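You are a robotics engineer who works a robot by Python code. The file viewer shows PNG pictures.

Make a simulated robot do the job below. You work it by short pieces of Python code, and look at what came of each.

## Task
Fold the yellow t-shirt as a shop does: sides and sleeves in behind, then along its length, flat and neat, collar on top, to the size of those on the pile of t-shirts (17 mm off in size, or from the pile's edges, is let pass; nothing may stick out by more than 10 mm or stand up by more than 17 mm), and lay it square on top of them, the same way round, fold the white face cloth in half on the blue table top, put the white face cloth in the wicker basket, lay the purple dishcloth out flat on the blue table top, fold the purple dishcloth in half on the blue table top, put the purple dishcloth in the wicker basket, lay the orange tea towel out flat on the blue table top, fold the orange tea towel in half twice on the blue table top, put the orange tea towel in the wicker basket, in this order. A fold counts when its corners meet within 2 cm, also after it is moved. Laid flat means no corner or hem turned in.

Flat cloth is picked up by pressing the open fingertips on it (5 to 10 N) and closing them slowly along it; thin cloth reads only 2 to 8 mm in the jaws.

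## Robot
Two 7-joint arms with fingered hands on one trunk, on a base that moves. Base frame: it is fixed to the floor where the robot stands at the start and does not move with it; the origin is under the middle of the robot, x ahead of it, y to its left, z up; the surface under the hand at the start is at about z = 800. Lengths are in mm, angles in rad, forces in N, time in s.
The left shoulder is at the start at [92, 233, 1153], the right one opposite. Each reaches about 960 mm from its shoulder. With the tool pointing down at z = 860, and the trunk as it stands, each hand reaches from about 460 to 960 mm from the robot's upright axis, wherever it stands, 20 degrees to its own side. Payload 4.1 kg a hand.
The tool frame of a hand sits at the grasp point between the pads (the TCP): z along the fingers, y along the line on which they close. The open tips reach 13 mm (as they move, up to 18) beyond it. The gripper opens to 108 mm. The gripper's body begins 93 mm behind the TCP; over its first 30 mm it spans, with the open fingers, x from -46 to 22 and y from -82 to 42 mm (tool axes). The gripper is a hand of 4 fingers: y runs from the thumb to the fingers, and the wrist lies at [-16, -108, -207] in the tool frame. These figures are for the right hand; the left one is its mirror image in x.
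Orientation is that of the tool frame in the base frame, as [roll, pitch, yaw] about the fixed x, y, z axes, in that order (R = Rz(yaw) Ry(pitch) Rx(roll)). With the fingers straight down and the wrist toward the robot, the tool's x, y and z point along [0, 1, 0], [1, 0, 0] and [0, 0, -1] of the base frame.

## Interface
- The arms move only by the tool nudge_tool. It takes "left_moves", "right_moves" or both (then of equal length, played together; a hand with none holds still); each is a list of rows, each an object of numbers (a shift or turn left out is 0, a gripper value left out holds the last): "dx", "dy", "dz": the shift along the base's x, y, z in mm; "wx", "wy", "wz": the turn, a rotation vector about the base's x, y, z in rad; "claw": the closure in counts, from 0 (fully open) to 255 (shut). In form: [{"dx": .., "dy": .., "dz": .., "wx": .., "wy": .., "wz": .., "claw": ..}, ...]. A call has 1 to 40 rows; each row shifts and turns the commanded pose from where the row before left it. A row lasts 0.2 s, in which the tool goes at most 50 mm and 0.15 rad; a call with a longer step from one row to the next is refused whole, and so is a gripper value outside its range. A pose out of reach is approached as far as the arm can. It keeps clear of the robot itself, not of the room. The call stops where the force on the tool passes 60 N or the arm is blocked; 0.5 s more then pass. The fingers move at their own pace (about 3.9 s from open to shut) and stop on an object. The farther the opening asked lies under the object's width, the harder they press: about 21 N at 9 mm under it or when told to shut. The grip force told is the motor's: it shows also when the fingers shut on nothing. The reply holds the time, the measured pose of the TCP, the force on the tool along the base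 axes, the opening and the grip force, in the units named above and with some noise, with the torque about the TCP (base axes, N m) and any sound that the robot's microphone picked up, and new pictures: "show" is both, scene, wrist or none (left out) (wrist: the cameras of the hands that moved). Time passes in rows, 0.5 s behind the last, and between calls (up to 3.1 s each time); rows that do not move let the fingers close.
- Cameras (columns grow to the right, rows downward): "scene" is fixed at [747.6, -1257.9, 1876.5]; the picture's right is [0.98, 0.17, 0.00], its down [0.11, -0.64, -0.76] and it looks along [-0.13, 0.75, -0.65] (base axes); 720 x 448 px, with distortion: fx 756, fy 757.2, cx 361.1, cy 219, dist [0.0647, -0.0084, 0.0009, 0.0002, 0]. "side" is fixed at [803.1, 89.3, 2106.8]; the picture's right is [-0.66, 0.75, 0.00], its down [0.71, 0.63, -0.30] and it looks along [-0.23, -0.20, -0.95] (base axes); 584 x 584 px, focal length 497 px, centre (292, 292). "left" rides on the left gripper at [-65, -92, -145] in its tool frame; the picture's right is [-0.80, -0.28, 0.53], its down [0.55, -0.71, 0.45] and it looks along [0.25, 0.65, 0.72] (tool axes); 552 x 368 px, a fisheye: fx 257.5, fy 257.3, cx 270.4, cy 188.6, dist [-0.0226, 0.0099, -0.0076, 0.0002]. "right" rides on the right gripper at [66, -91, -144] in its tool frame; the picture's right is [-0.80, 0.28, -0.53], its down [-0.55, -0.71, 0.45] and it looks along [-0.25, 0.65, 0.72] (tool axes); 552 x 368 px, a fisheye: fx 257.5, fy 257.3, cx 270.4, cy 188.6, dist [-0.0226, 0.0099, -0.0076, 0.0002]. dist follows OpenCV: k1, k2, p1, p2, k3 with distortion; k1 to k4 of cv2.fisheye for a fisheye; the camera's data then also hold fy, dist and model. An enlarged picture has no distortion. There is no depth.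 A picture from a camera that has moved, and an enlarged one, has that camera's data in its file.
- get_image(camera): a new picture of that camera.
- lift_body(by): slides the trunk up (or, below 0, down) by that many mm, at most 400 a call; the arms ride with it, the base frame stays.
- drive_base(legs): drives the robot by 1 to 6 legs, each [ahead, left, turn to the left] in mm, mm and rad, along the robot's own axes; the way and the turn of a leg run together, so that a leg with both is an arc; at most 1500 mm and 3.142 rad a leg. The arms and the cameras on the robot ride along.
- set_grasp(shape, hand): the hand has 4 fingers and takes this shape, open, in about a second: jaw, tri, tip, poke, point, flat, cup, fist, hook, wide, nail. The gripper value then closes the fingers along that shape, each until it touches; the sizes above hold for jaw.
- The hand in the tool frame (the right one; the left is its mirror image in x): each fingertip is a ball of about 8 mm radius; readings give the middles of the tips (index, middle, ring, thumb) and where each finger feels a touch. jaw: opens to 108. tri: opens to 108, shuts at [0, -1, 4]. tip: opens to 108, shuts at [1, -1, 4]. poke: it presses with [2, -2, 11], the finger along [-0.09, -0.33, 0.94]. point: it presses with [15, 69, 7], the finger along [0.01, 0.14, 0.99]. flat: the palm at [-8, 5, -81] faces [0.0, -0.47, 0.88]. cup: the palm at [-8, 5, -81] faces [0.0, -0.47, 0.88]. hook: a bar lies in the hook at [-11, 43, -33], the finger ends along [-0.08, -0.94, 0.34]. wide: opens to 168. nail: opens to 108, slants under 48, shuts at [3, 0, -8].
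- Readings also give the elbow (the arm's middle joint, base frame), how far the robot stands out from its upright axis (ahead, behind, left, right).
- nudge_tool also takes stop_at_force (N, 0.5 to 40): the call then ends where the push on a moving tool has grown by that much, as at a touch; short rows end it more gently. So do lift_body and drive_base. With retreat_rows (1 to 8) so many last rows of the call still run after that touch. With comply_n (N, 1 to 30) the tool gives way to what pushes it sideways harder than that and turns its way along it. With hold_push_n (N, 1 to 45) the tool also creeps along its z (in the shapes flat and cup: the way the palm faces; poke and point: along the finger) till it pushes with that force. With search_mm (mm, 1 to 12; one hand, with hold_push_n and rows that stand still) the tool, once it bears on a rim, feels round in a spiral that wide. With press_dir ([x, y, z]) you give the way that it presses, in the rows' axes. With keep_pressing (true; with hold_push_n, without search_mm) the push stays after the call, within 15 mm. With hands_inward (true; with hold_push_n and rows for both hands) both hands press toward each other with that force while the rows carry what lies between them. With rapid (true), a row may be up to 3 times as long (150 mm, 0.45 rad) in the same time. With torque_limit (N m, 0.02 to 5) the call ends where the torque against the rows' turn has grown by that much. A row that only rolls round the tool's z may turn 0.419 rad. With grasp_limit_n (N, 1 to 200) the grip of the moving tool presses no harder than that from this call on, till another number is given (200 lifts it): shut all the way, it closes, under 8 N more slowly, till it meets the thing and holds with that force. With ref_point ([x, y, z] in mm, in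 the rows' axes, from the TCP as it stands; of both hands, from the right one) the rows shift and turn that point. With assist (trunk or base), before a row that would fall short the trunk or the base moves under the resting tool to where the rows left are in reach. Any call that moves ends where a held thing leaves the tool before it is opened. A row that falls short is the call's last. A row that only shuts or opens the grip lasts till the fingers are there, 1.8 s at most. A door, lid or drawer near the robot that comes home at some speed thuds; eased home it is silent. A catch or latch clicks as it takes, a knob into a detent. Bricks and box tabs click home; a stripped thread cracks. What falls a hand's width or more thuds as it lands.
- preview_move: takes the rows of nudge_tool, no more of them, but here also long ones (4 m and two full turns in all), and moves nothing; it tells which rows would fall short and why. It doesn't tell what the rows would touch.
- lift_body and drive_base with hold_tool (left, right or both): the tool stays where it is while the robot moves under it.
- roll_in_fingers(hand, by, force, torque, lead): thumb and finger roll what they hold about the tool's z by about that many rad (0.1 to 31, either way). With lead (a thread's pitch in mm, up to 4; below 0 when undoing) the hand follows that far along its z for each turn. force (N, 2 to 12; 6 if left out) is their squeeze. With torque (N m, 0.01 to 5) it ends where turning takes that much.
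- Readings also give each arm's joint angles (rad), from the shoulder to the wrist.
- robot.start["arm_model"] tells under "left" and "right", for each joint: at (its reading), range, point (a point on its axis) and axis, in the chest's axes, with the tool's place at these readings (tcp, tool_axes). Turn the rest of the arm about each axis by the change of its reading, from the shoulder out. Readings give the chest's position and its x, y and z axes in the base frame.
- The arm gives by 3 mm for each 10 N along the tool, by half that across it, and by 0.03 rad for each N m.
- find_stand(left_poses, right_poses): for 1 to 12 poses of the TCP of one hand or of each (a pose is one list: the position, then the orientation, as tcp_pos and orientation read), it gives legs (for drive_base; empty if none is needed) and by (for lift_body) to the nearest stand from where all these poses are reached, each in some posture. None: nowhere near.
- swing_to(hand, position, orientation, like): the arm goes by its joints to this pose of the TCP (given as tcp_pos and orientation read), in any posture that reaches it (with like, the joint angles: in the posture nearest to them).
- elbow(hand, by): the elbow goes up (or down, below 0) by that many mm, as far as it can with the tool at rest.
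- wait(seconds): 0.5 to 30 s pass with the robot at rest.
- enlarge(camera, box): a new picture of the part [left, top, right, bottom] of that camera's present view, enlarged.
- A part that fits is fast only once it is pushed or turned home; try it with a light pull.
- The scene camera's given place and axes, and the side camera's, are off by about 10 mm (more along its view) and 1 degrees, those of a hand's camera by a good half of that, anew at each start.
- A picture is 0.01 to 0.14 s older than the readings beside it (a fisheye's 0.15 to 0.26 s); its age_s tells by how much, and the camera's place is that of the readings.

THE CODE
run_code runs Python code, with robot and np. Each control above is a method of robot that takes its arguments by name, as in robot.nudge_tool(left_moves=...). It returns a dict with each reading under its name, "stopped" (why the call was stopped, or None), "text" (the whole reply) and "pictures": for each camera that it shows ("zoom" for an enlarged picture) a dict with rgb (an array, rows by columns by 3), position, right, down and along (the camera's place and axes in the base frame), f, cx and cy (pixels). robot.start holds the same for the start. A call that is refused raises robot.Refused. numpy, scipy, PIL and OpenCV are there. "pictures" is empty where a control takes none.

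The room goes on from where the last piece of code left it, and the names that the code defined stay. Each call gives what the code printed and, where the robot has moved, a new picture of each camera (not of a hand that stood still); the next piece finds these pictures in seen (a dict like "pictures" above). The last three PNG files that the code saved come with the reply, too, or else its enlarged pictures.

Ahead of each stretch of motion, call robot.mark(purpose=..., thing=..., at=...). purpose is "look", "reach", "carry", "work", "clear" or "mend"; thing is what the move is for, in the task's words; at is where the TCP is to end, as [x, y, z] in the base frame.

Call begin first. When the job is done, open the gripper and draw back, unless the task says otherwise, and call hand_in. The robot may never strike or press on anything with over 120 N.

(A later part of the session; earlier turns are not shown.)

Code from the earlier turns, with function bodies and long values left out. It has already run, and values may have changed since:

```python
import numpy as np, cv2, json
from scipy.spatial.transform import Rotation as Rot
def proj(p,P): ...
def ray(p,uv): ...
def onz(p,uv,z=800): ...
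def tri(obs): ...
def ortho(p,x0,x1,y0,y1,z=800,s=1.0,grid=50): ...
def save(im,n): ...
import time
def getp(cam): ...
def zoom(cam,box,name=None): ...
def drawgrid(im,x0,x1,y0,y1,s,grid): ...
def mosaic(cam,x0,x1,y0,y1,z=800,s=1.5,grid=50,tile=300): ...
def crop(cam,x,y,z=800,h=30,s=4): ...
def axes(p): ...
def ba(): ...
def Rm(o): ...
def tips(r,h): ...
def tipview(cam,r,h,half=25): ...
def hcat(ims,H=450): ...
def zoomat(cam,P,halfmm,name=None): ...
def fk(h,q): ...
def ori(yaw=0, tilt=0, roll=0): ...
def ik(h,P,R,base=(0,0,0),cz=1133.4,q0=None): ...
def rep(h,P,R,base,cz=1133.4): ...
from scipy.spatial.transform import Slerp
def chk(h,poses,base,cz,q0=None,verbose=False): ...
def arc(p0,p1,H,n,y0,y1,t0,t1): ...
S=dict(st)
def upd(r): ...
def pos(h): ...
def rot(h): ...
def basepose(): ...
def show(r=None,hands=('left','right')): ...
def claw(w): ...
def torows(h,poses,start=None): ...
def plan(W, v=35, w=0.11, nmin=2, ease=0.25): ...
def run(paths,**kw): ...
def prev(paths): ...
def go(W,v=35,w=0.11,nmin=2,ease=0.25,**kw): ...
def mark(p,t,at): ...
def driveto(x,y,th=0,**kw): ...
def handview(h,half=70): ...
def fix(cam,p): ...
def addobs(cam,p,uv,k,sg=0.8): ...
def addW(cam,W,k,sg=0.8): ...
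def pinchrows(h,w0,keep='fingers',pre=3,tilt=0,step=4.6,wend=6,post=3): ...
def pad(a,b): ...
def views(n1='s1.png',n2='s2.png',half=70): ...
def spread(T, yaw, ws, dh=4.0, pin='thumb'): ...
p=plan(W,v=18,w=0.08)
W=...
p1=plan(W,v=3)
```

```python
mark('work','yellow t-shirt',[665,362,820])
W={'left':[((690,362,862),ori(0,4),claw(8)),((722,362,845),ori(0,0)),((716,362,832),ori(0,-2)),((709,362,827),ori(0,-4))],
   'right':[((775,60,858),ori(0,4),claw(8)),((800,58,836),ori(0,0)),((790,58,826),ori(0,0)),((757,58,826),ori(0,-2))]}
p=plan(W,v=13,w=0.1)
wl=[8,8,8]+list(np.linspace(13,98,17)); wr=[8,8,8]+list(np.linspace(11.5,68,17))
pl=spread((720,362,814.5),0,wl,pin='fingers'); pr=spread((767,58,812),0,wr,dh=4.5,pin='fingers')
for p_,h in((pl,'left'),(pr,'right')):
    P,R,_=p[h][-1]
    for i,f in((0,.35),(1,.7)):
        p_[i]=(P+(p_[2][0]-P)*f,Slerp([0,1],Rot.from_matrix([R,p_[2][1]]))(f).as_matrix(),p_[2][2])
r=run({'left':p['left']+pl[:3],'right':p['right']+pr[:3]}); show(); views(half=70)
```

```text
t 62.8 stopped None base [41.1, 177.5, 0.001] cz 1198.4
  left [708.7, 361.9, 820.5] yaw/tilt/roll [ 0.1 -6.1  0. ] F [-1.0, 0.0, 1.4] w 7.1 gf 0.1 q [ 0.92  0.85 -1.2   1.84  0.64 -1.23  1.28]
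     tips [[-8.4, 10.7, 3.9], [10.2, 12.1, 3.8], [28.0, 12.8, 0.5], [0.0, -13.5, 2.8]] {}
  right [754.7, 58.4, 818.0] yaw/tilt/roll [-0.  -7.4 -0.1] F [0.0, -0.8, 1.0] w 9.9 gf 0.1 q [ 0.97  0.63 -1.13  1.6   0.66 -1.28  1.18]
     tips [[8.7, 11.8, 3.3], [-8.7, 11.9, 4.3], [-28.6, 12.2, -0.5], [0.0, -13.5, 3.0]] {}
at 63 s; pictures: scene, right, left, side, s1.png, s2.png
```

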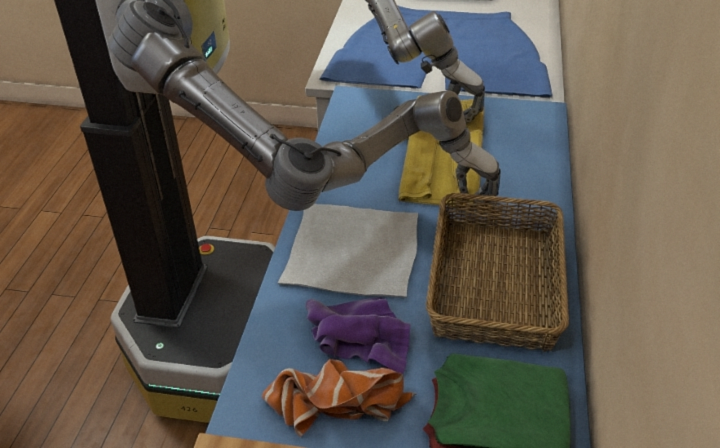

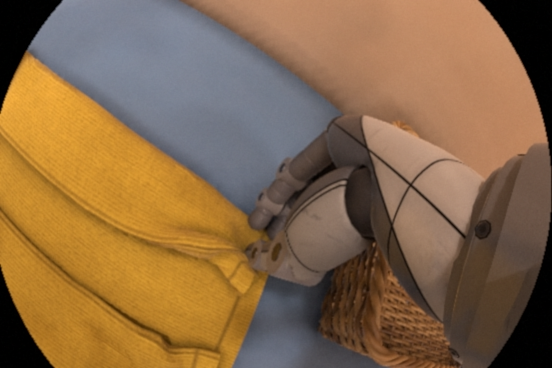

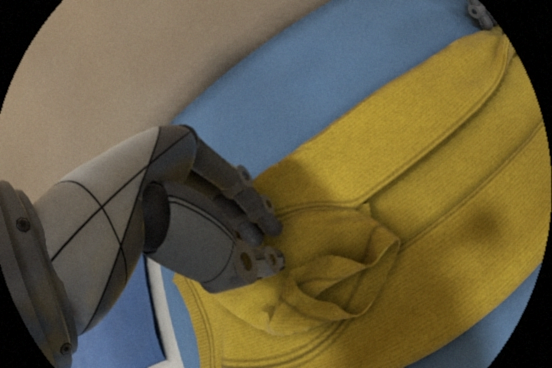

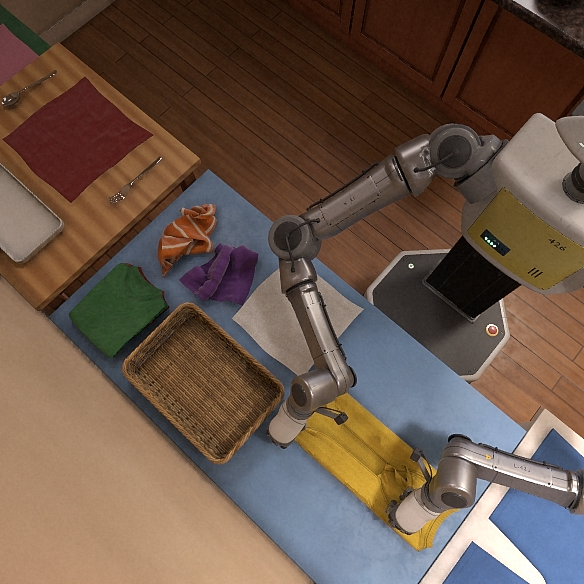

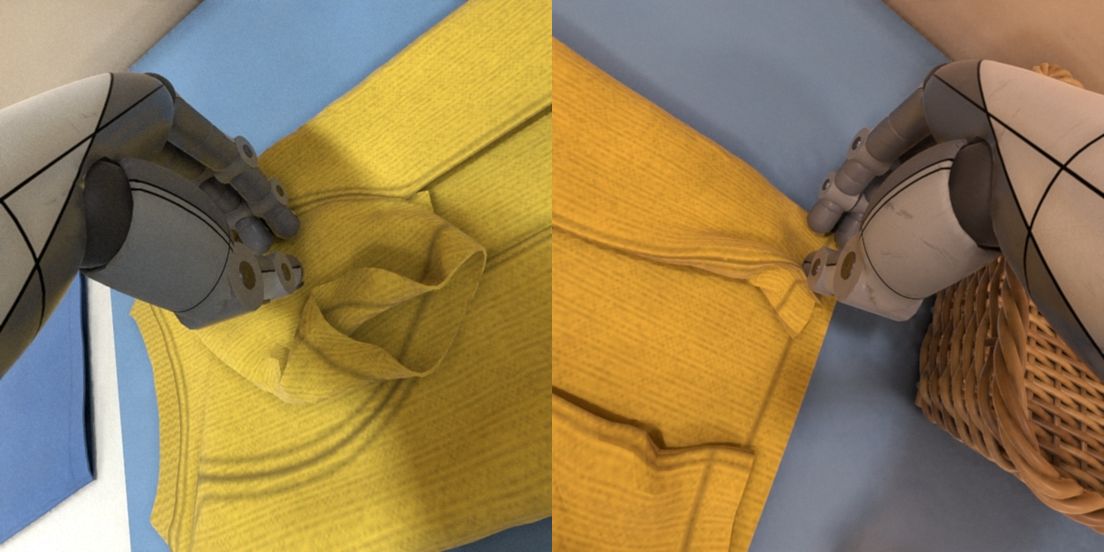

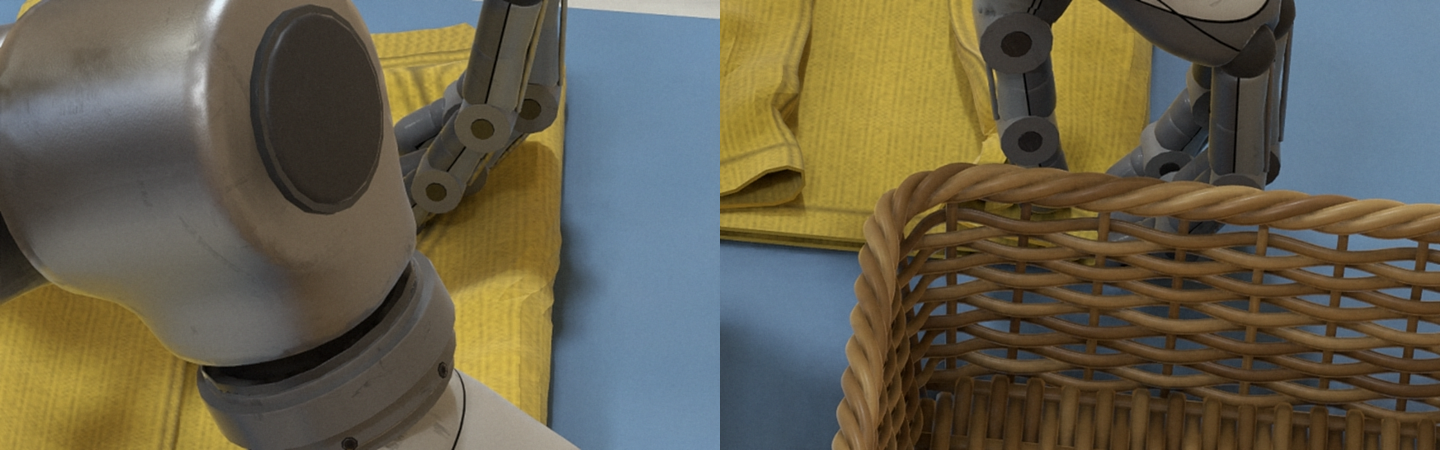

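```python
pl=spread((720,362,813),0,wl[2:],dh=5.5,pin='fingers'); pr=spread((766.5,58,810.5),0,wr[2:],dh=5.5,pin='fingers')
r=run({'left':pl,'right':pr}); show(); views(half=80)
```

```text
t 66.9 stopped None base [41.1, 177.5, 0.001] cz 1198.2
  left [661.8, 361.6, 819.6] yaw/tilt/roll [ 0.  -2.1  0. ] F [-1.4, 0.5, 2.3] w 100.0 gf 0.1 q [ 0.83  0.91 -1.22  2.01  0.47 -1.27  1.39]
     tips [[-8.9, 60.4, 3.6], [10.3, 60.5, 4.1], [27.6, 56.5, -0.5], [7.3, -57.0, 2.5]] {}
  right [724.3, 57.5, 817.4] yaw/tilt/roll [ 0.  -3.1  0. ] F [0.9, -1.1, -1.6] w 66.3 gf 0.1 q [ 0.89  0.68 -1.14  1.75  0.52 -1.31  1.27]
     tips [[9.2, 40.8, 3.9], [-10.2, 40.7, 4.5], [-27.6, 41.3, -0.2], [-4.3, -41.5, 2.5]] {}
at 67 s; pictures: scene, right, left, side, s1.png, s2.png
```

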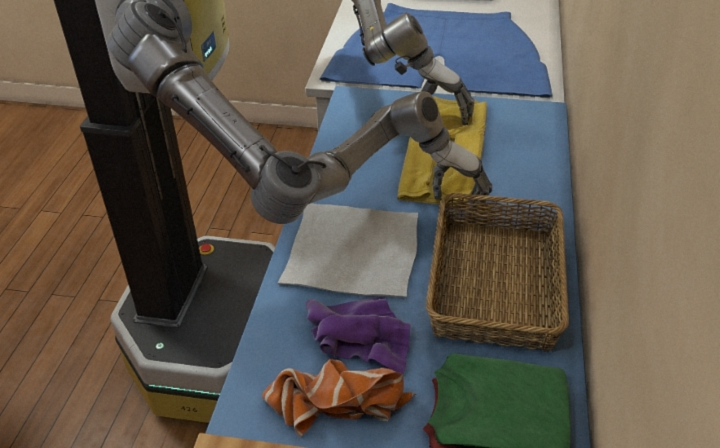

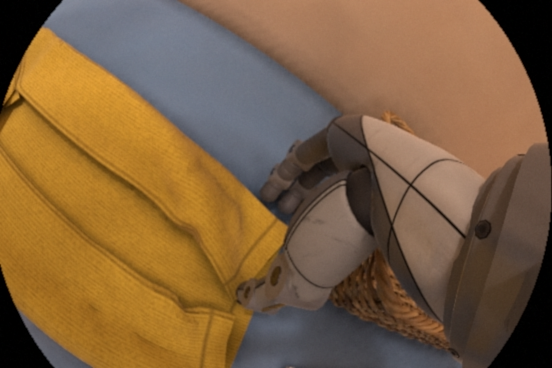

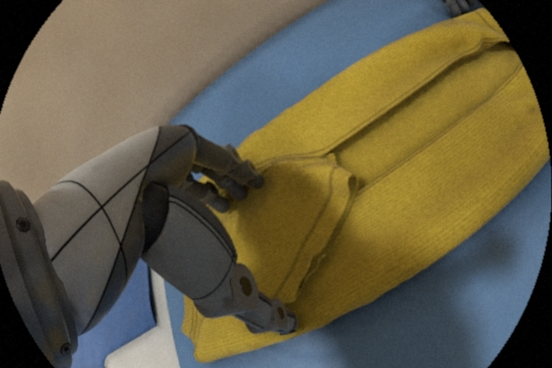

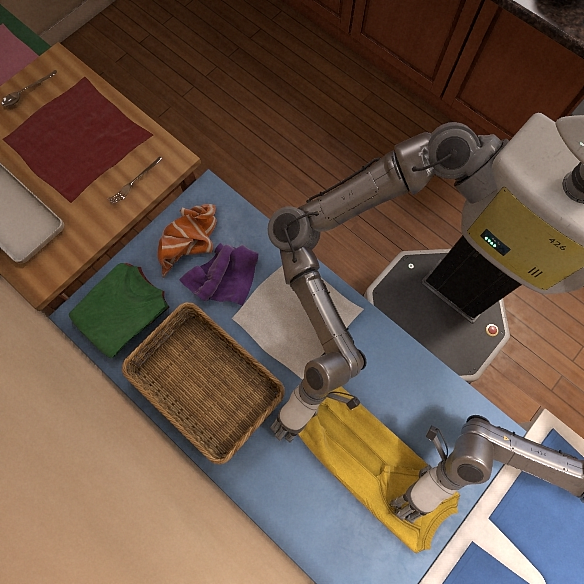

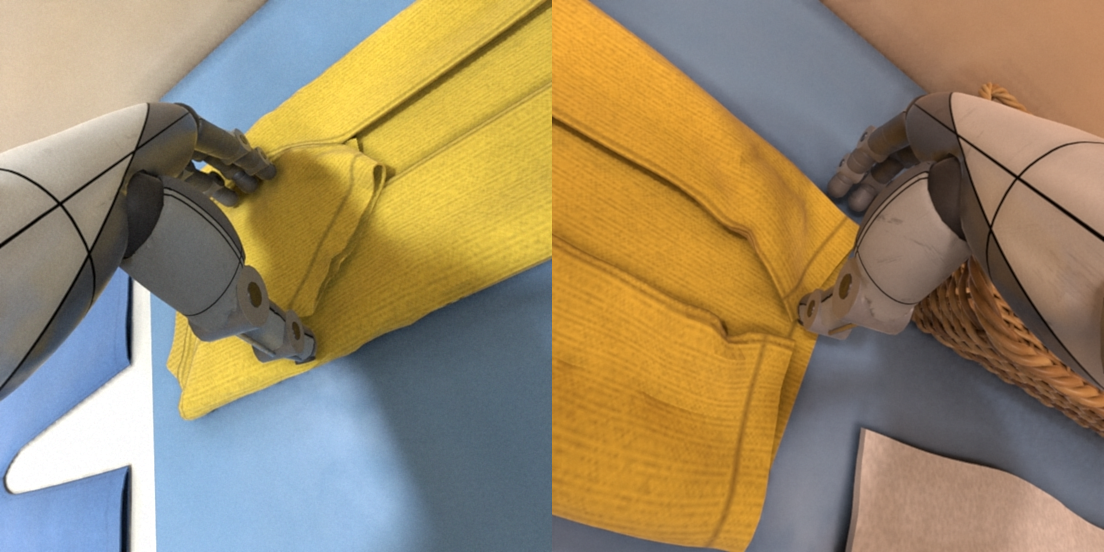

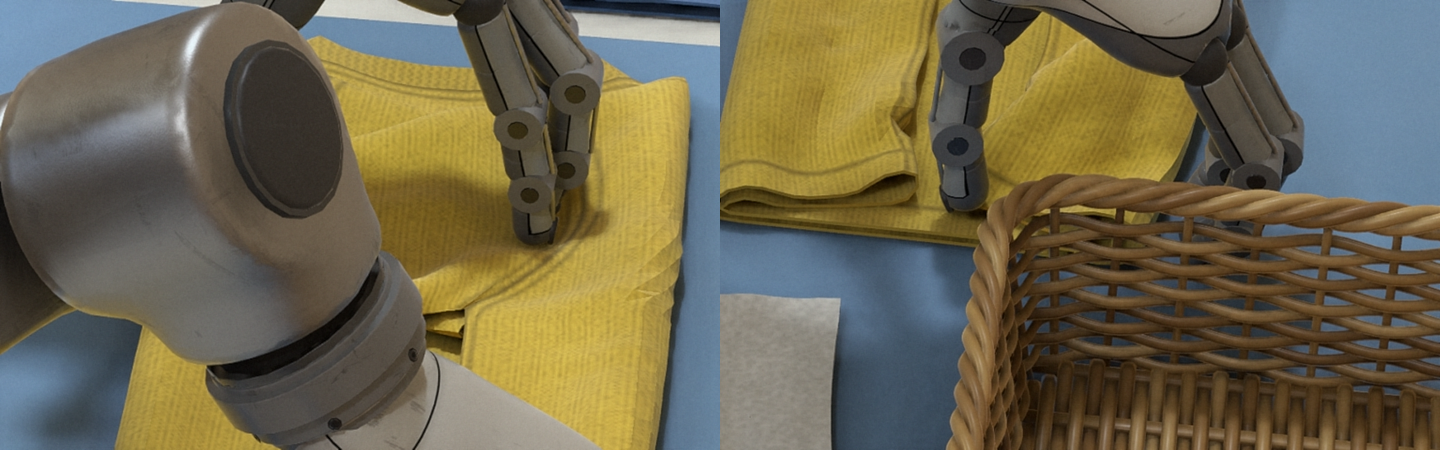

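```python
def rotpath(c0,c1,offs,yaw0,z,n=7,ang=-90):
    out=[]
    for s in np.linspace(0,1,n):
        a=np.radians(ang*s); Rz=np.array([[np.cos(a),-np.sin(a)],[np.sin(a),np.cos(a)]])
        c=np.array(c0)+(np.array(c1)-c0)*s; p=c+Rz@offs
        out.append((np.r_[p,z],ori(yaw0+ang*s)))
    return out
def score(h,poses,base,cz,q0):
    q=q0; w=9; em=0
    for P,R in poses:
        q,e,mg,el=ik(h,P,R,base,cz,q); mg=mg.copy(); mg[3]=min(2.513-q[3],q[3]-0.3); w=min(w,mg.min()); em=max(em,e)
    return round(w,2),round(em)
qL=S['left_joint angles'];qR=S['right_joint angles']
t0=time.time()
for base,cz in[((0,120,0),1200),((-30,120,0),1200),((0,60,0),1200),((-30,180,0),1200),((0,150,-0.3),1200),((-40,150,0),1150),((0,120,0),1260)]:
    for yl,yr in[(0,90),(20,105)]:
        print(base,cz,yl,yr,score('left',rotpath((680,265),(552,255),(0,193),yl,815),base,cz,qL),score('right',rotpath((680,265),(552,255),(-8,-145),yr,815),base,cz,qR))
print(time.time()-t0)
```

```text
(0, 120, 0) 1200 0 90 (np.float64(0.64), 0) (np.float64(0.22), 0)
(0, 120, 0) 1200 20 105 (np.float64(0.73), 0) (np.float64(0.32), 0)
(-30, 120, 0) 1200 0 90 (np.float64(0.19), 0) (np.float64(0.27), 0)
(-30, 120, 0) 1200 20 105 (np.float64(0.71), 0) (np.float64(0.41), 0)
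(0, 60, 0) 1200 0 90 (np.float64(0.61), 0) (np.float64(0.32), 0)
(0, 60, 0) 1200 20 105 (np.float64(0.78), 0) (np.float64(0.41), 0)
(-30, 180, 0) 1200 0 90 (np.float64(0.08), 0) (np.float64(0.22), 0)
(-30, 180, 0) 1200 20 105 (np.float64(0.7), 0) (np.float64(0.32), 0)
(0, 150, -0.3) 1200 0 90 (np.float64(0.54), 0) (np.float64(0.35), 0)
(0, 150, -0.3) 1200 20 105 (np.float64(0.51), 0) (np.float64(-0.22), 139)
(-40, 150, 0) 1150 0 90 (np.float64(0.25), 0) (np.float64(0.31), 0)
(-40, 150, 0) 1150 20 105 (np.float64(0.73), 0) (np.float64(0.3), 0)
(0, 120, 0) 1260 0 90 (np.float64(0.42), 0) (np.float64(0.19), 0)
(0, 120, 0) 1260 20 105 (np.float64(0.78), 0) (np.float64(0.33), 0)
11.368090867996216
at 67 s; pictures: none, as the robot has not moved
```

```python
def lean(R,deg): return Rot.from_euler('y',-deg,degrees=True).as_matrix()@R
def foldposes(y,yaw,x0=752,x1=347,L=65):
    xs=[x0,x0-70,(x0+x1)/2,x1+90,x1]; zs=[818,900,1005,925,835]; ls=[0,10,30,50,L]
    return [((x,y,z),lean(ori(yaw),l)) for x,z,l in zip(xs,zs,ls)]
yc=255
for base,cz in[((-60,yc,0),1200),((-100,yc,0),1200),((-100,yc,0),1130),((-60,yc,0),1260),((-150,yc,0),1130)]:
    print(base,cz,'fold',score('left',foldposes(yc+68,-55),base,cz,qL),score('left',foldposes(yc+68,-55)[:1],base,cz,qL),score('left',foldposes(yc+68,-55)[-1:],base,cz,qL),'edge',[rep('left',(345,yc+55,808),ori(-25,t),base,cz) for t in(70,)])
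```

```text
(-60, 255, 0) 1200 fold (np.float64(0.13), 0) (np.float64(0.6), 0) (np.float64(0.41), 0) edge ['l [345 310 808] e=0 m=0.73(j4) q=[ 0.3  0.7 -1.5  1.8 -1.8 -1.2  2.3] el=[116 725 911]']
(-100, 255, 0) 1200 fold (np.float64(0.07), 9) (np.float64(0.07), 9) (np.float64(0.46), 0) edge ['l [345 310 808] e=0 m=0.70(j7) q=[ 0.3  0.7 -1.5  1.7 -1.7 -1.2  2.3] el=[100 721 917]']
(-100, 255, 0) 1130 fold (np.float64(0.08), 0) (np.float64(0.23), 0) (np.float64(0.25), 0) edge ['l [345 310 808] e=0 m=0.56(j4) q=[ 0.3  0.8 -1.4  2.  -1.7 -1.1  2.1] el=[ 92 740 860]']
(-60, 255, 0) 1260 fold (np.float64(0.29), 0) (np.float64(0.35), 0) (np.float64(0.6), 0) edge ['l [345 310 808] e=0 m=0.61(j7) q=[ 0.3  0.7 -1.5  1.6 -1.8 -1.3  2.4] el=[120 702 955]']
(-150, 255, 0) 1130 fold (np.float64(0.07), 32) (np.float64(0.07), 32) (np.float64(0.33), 0) edge ['l [345 310 808] e=0 m=0.64(j4) q=[ 0.4  0.8 -1.3  1.9 -1.6 -1.1  2.2] el=[ 72 734 868]']
at 67 s; pictures: none, as the robot has not moved
```

```python
def rotpath2(c0,c1,offs,yaw0,z,ss,ang=-90):
    out=[]
    for s in ss:
        a=np.radians(ang*s); Rz=np.array([[np.cos(a),-np.sin(a)],[np.sin(a),np.cos(a)]])
        c=np.array([c0[0]+(c1[0]-c0[0])*s,c0[1]+(c1[1]-c0[1])*s**3]); p=c+Rz@offs
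        out.append((np.r_[p,z],ori(yaw0+ang*s)))
    return out
ss=np.linspace(0,1,7)
for base,cz in[((-35,180,0),1250),((-45,170,0),1250)]:
    yc=200
    for yl,yr in[(10,100),(20,105)]:
        print(base,cz,yl,yr,score('left',rotpath2((680,265),(552,yc),(0,193),yl,815,ss),base,cz,qL),score('right',rotpath2((680,265),(552,yc),(-8,-145),yr,815,ss),base,cz,qR))
    print(' fold',score('left',foldposes(yc+68,-55),base,cz,qL),score('right',foldposes(yc-68,55),base,cz,qR))
```

```text
(-35, 180, 0) 1250 10 100 (np.float64(0.07), 5) (np.float64(0.34), 0)
(-35, 180, 0) 1250 20 105 (np.float64(0.39), 0) (np.float64(0.4), 0)
 fold (np.float64(0.2), 0) (np.float64(0.23), 0)
(-45, 170, 0) 1250 10 100 (np.float64(0.07), 11) (np.float64(0.35), 0)
(-45, 170, 0) 1250 20 105 (np.float64(0.21), 0) (np.float64(0.4), 0)
 fold (np.float64(0.22), 0) (np.float64(0.26), 0)
at 67 s; pictures: none, as the robot has not moved
```

```python
mark('reach','yellow t-shirt',[680,450,818])
W={'left':[((664,363,845),ori(0,-2)),((735,440,870),ori(20,0),claw(50))],'right':[((724,60,845),ori(0,-2)),((735,110,880),ori(45,0),claw(45))]}
r=go(W,v=30,w=0.13)
r=upd(robot.lift_body(by=50)); r=driveto(-30,175,0); show()
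save(mosaic('side',560,800,10,510,z=805,s=2.4),'s1.png');save(mosaic('scene',560,800,10,510,z=805,s=2.4),'s2.png')
```

```text
t 72.5 stopped None base [-35.8, 174.2, 0.001] cz 1247.9
  left [664.3, 437.2, 918.6] yaw/tilt/roll [20.  -0.2 -0. ] F [-0.4, -0.4, -0.1] w 50.7 gf 0.1 q [ 0.92  0.94 -1.13  1.85  0.58 -1.38  1.52]
     tips [[-7.6, 32.7, 4.1], [10.0, 32.4, 4.2], [28.9, 33.0, 0.3], [2.6, -33.0, 3.0]] {}
  right [664.5, 106.9, 928.6] yaw/tilt/roll [44.8  0.1  0. ] F [0.2, -0.6, -0.3] w 45.6 gf 0.1 q [ 1.08  0.76 -1.18  1.74  0.99 -0.91  0.48]
     tips [[8.9, 30.0, 4.0], [-10.0, 30.2, 5.1], [-27.2, 30.9, 1.3], [-2.5, -30.0, 2.8]] {}
at 73 s; pictures: scene, right, left, side, s1.png, s2.png
```

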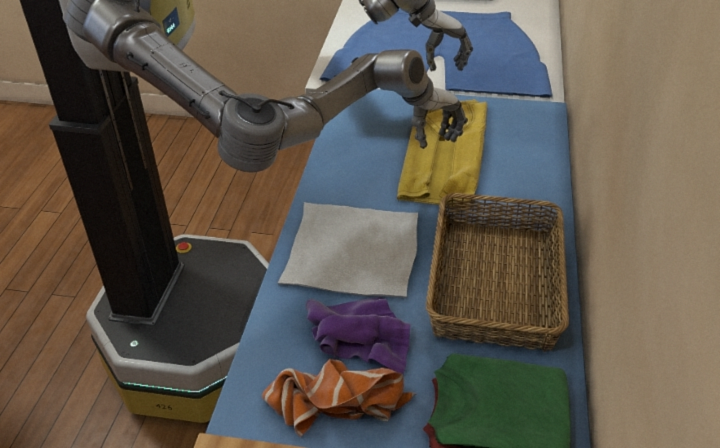

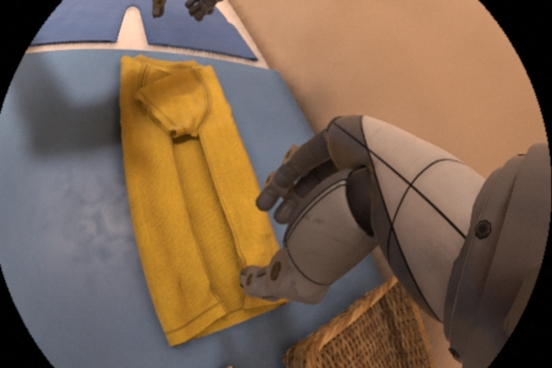

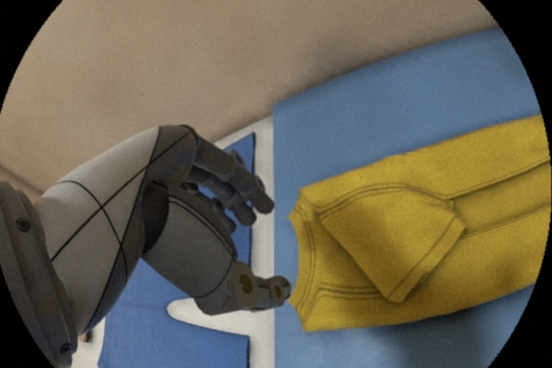

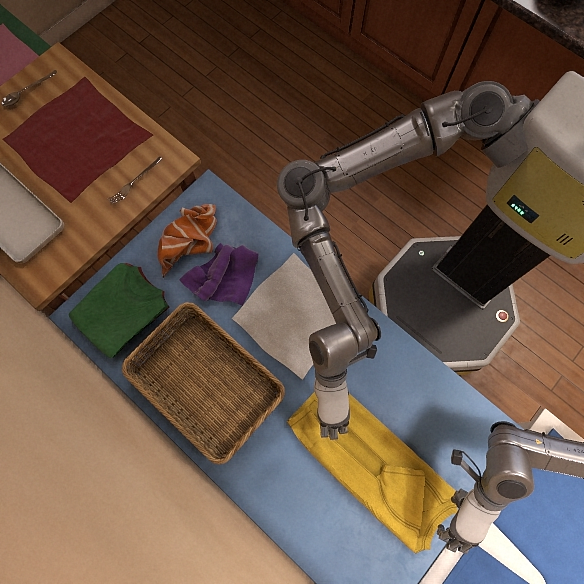

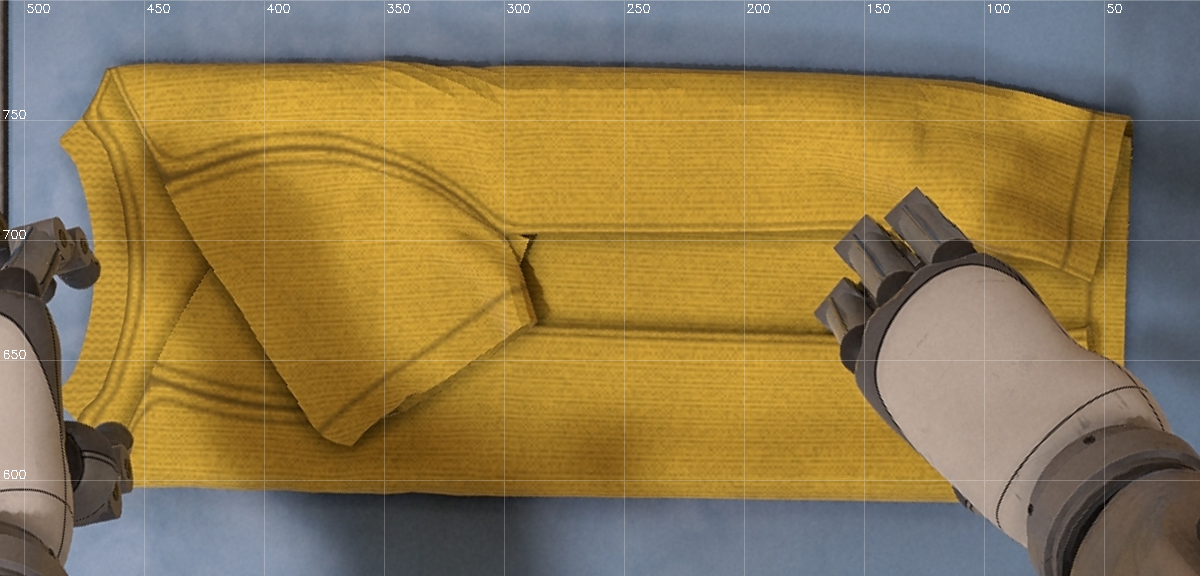

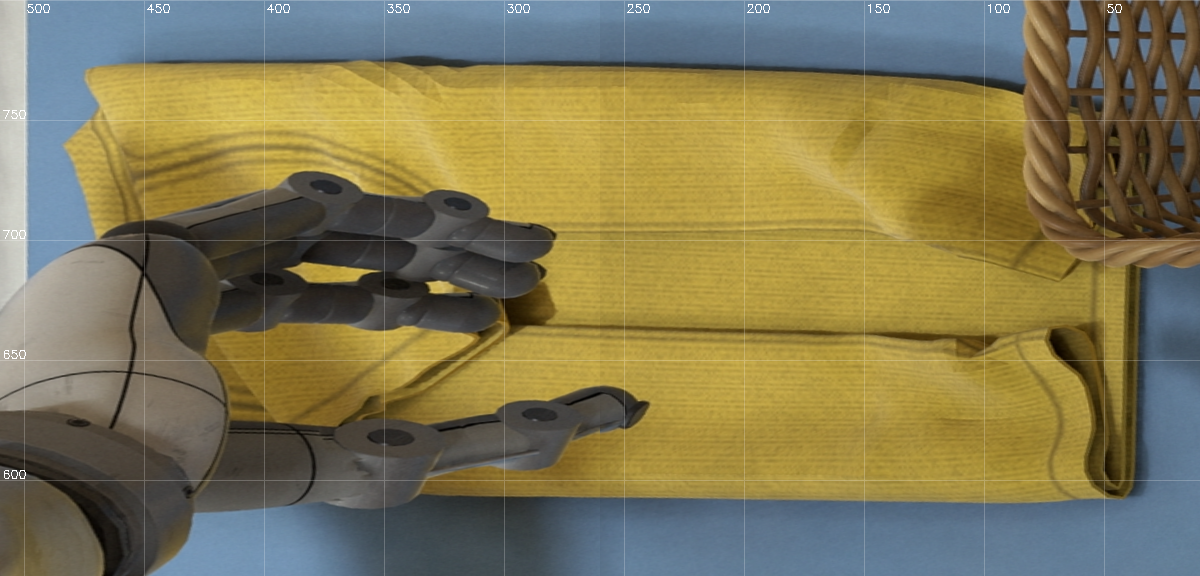

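```python
mark('reach','yellow t-shirt',[684,452,817])
W={'left':[((682,450,850),ori(25,1.5)),((684,452,819),ori(25,1.5))],'right':[((675,118,860),ori(85,1.5)),((677,120,819),ori(92,1.5))]}
r=go(W,v=25,w=0.13)
r=upd(robot.nudge_tool(left_moves=[{'dz':0}]*5,right_moves=[{'dz':0}]*5,hold_push_n=4)); show()
c0=np.array([681.5,263.]); c1=np.array([327+223,200.]); G0={h:(pos(h),rot(h)) for h in('left','right')}
def slide(s,h,ang=-89.3):
    a=np.radians(ang*s); Rz=Rot.from_euler('z',a).as_matrix(); c=np.array([c0[0]+(c1[0]-c0[0])*s,c0[1]+(c1[1]-c0[1])*s**3,0])
    off=G0[h][0]-np.r_[c0,0]; off[:2]*=1+0.004*min(1,s*4)
    return (c+Rz@off,Rz@G0[h][1])
def sliderows(h,sv):
    return torows(h,[slide(s,h) for s in sv[1:]],start=slide(sv[0],h))
sv=0.2*np.array([0,.06,.2,.4,.6,.8,.94,1])
mark('work','yellow t-shirt',slide(1,'left')[0])
r=upd(robot.nudge_tool(left_moves=sliderows('left',sv),right_moves=sliderows('right',sv),hold_push_n=4)); show()
save(mosaic('side',450,900,0,520,z=805,s=2),'s1.png'); views('s2.png','s3.png',half=110)
```

```text
t 76.6 stopped None base [-35.6, 174.3, 0.001] cz 1249.0
  left [683.6, 452.3, 815.4] yaw/tilt/roll [24.8  1.4 -0. ] F [-1.2, 0.0, 4.1] w 50.3 gf 0.0 q [ 0.82  0.82 -1.2   1.6   0.4  -1.23  1.6 ]
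     tips [[-7.6, 32.7, 4.1], [10.0, 32.4, 4.2], [28.9, 33.0, 0.3], [2.6, -33.0, 3.0]] {}
  right [676.8, 120.7, 815.5] yaw/tilt/roll [91.9  1.5  0. ] F [0.9, -0.2, 3.8] w 44.2 gf 0.0 q [ 1.08  0.49 -1.1   1.08  1.77 -1.03 -1.06]
     tips [[8.9, 30.0, 4.0], [-9.5, 30.6, 3.9], [-27.2, 30.9, 1.3], [-2.5, -30.0, 2.8]] {}
t 78.5 stopped None base [-35.6, 174.3, 0.001] cz 1248.9
  left [715.4, 442.7, 815.3] yaw/tilt/roll [7.2 1.2 0.2] F [-2.1, 0.8, 4.5] w 50.3 gf 0.0 q [ 0.87  0.82 -1.24  1.49  0.5  -0.96  1.3 ]
     tips [[-7.6, 32.7, 4.1], [10.0, 32.4, 4.2], [28.9, 33.0, 0.3], [2.6, -33.0, 3.0]] {}
  right [607.2, 127.2, 814.5] yaw/tilt/roll [74.2  1.3 -0.4] F [2.0, -1.8, 3.4] w 37.7 gf 1.6 q [ 0.96  0.69 -1.23  1.63  1.3  -0.74 -0.26]
     tips [[9.1, 26.6, 3.4], [-10.5, 27.7, 4.1], [-27.1, 23.2, 0.7], [-0.7, -22.6, 2.4]] {}
at 79 s; pictures: scene, right, left, side, s1.png, s2.png, s3.png
```

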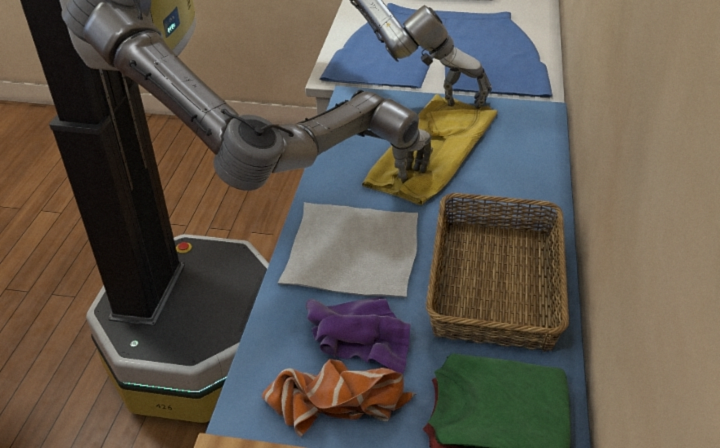

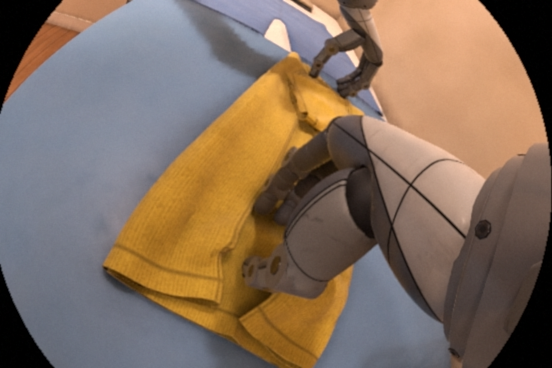

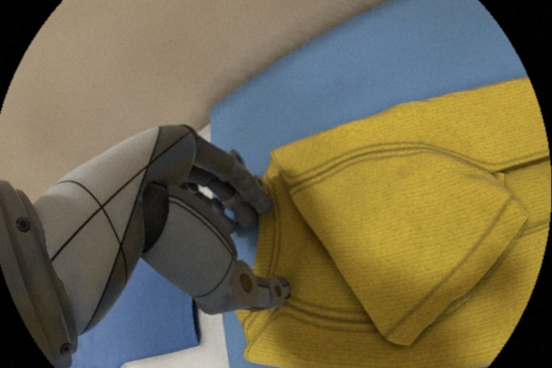

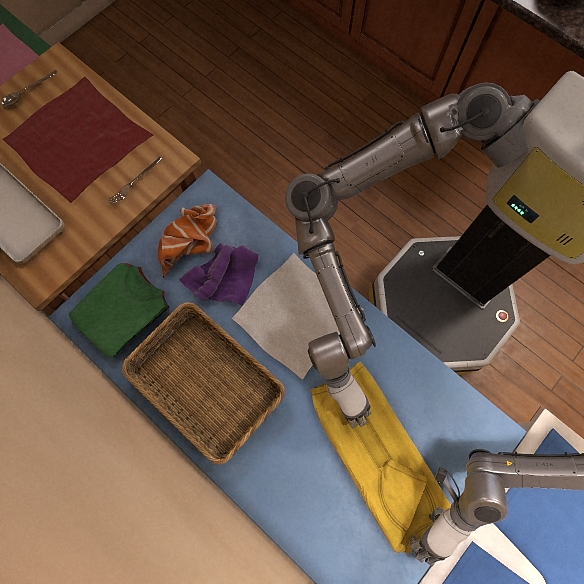

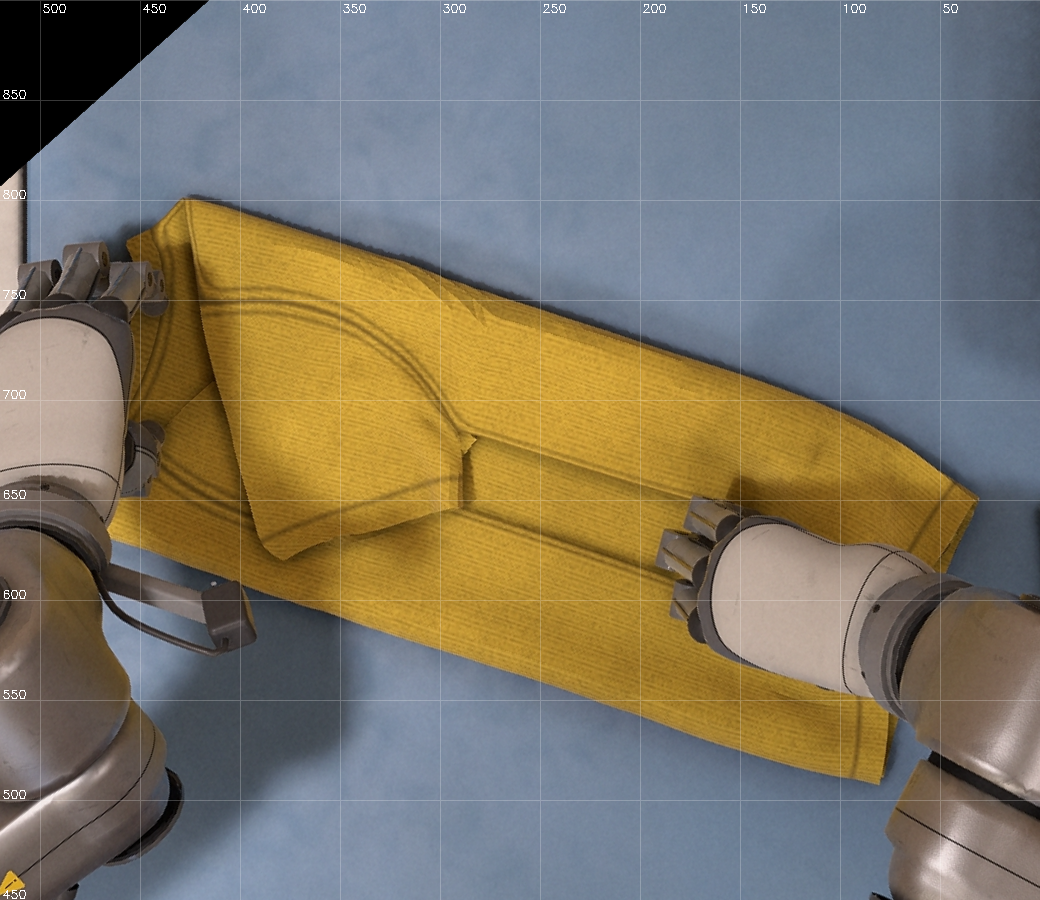

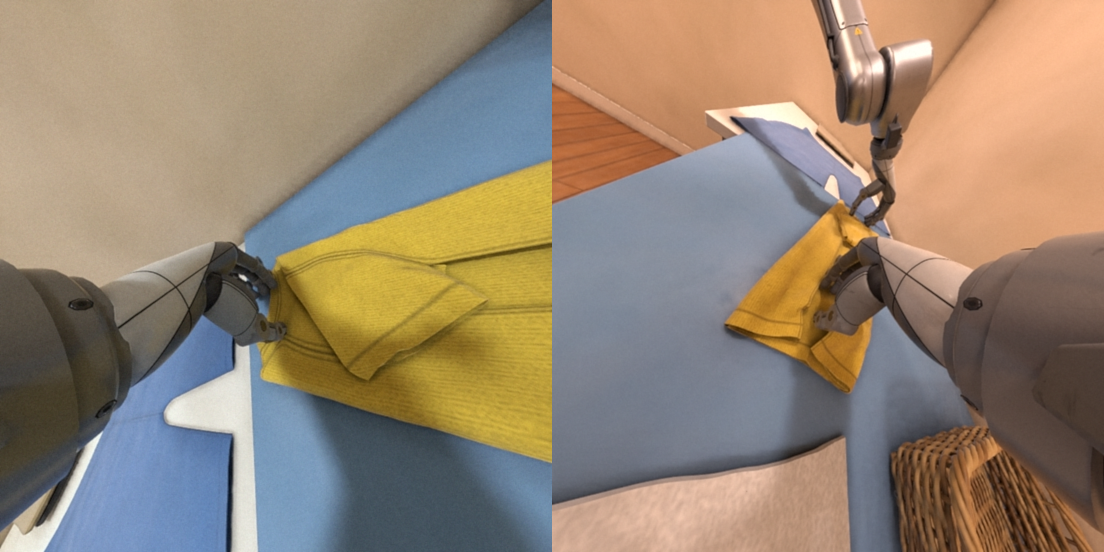

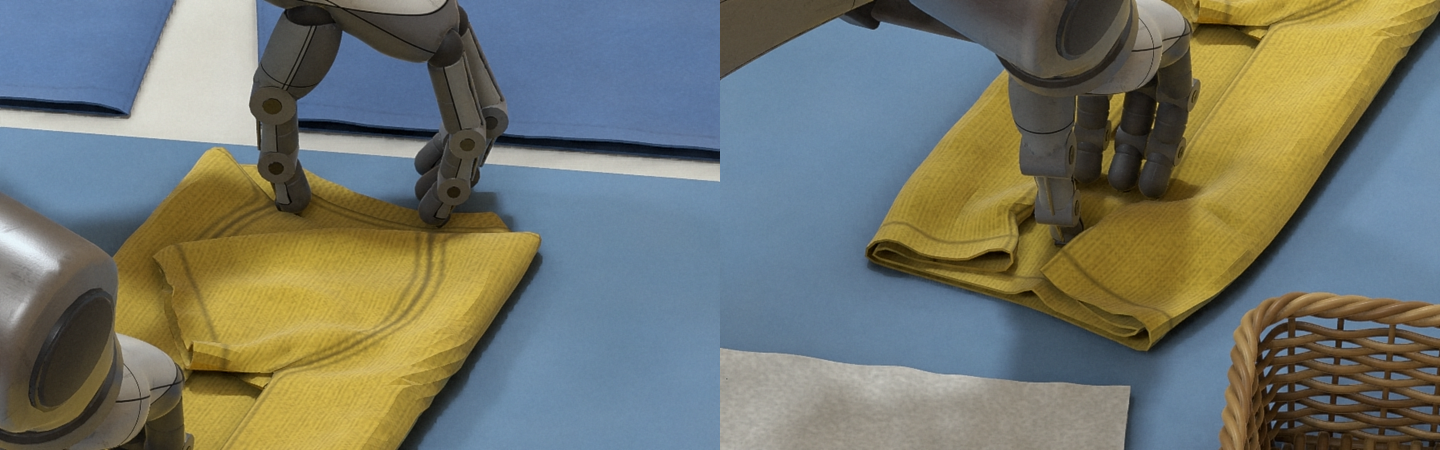

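```python
save(np.vstack([mosaic('side',320,400,0,400,z=800,s=3,grid=20),mosaic('scene',320,400,0,400,z=800,s=3,grid=20),mosaic('right',320,400,0,400,z=800,s=3,grid=20)]),'s1.png')
sv=0.2+0.8*np.array([u*u*(3-2*u)*0.6+0.4*u for u in np.linspace(0,1,25)])
print(robot.preview_move(left_moves=sliderows('left',sv),right_moves=sliderows('right',sv))['text'])
```

```text
every row is in reach
left fingertips at the last pose, as now bent (base frame): [[747.0, 167.0, 811.0], [763.0, 175.0, 811.0], [780.0, 182.0, 815.0], [729.0, 231.0, 810.0]]
right fingertips at the last pose, as now bent (base frame): [[432.0, 213.0, 809.0], [434.0, 194.0, 809.0], [431.0, 177.0, 812.0], [383.0, 201.0, 810.0]]
at 79 s; pictures: scene, side, s1.png
```

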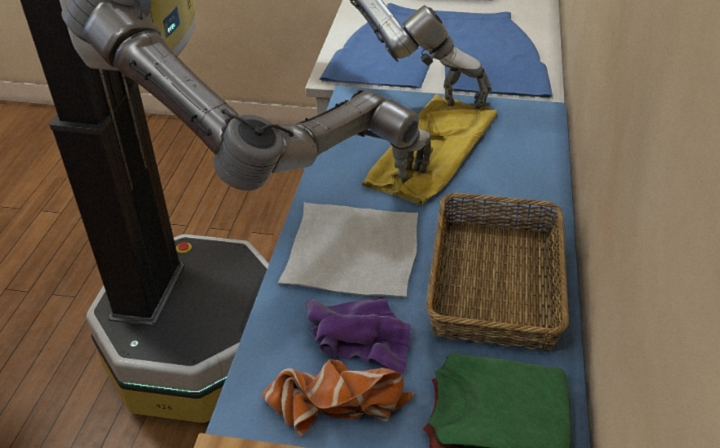

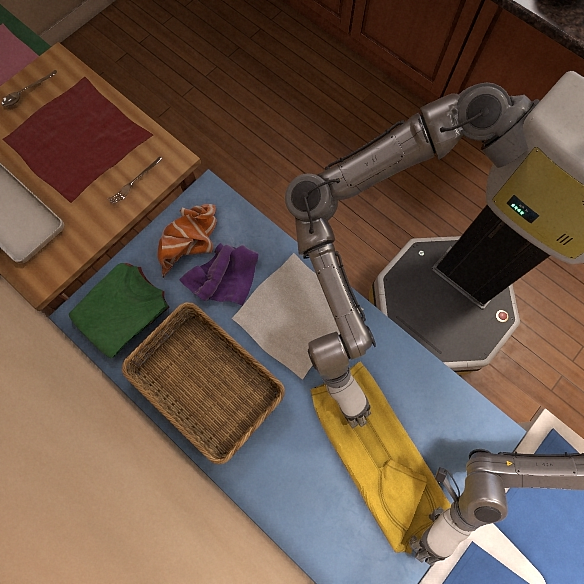

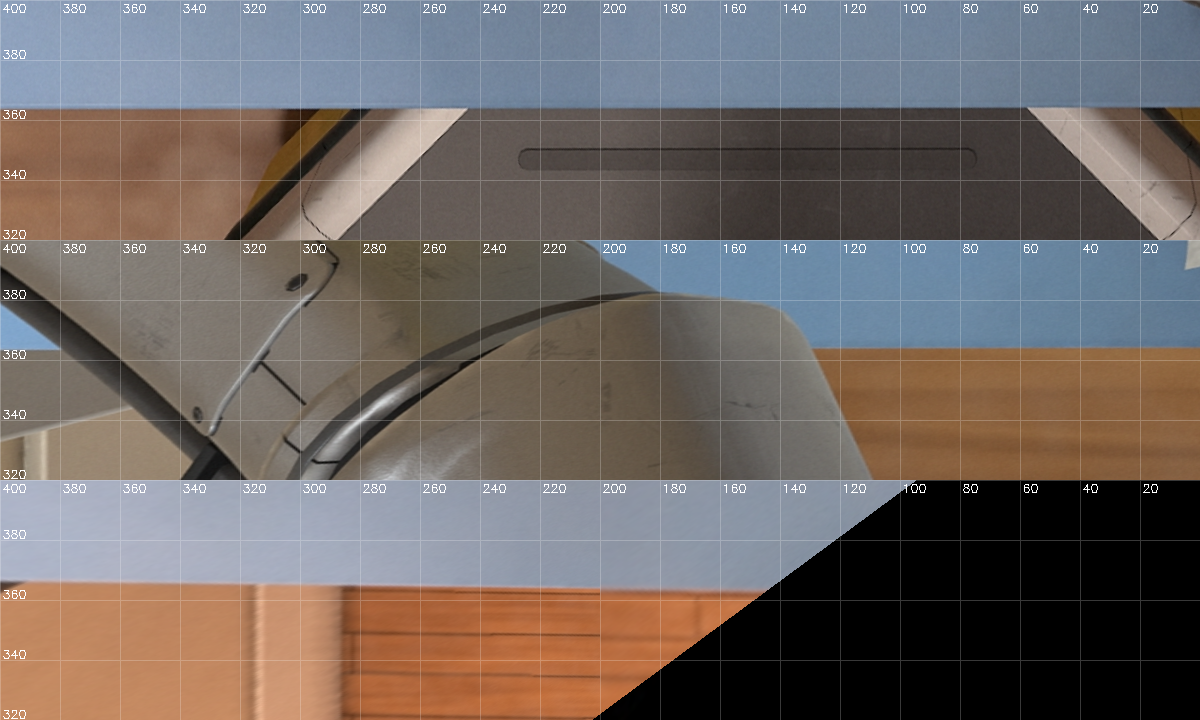

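```python
r=upd(robot.nudge_tool(left_moves=sliderows('left',sv),right_moves=sliderows('right',sv),hold_push_n=3.5)); show()
save(mosaic('side',290,820,60,340,z=805,s=2),'s1.png'); views('s2.png','s3.png',half=110)
```

```text
t 83.8 stopped None base [-35.6, 174.3, 0.001] cz 1248.9
  left [741.1, 200.5, 815.6] yaw/tilt/roll [-64.1   1.2  -0.1] F [-1.0, 1.1, 3.8] w 50.7 gf 0.1 q [ 1.18  0.41 -1.3   0.96  1.67 -0.7  -0.52]
     tips [[-7.6, 32.7, 4.1], [10.0, 32.4, 4.2], [28.9, 33.0, 0.3], [2.8, -34.6, 2.4]] {}
  right [407.1, 202.5, 814.4] yaw/tilt/roll [2.8 1.4 0. ] F [0.7, -1.7, 3.7] w 36.4 gf 0.0 q [ 0.35  0.23 -1.19  2.05 -0.24 -1.73  1.21]
     tips [[9.1, 26.6, 3.4], [-9.9, 26.3, 4.0], [-26.9, 20.7, 0.1], [-1.7, -23.5, 2.5]] {}
at 85 s; pictures: scene, right, left, side, s1.png, s2.png, s3.png
```

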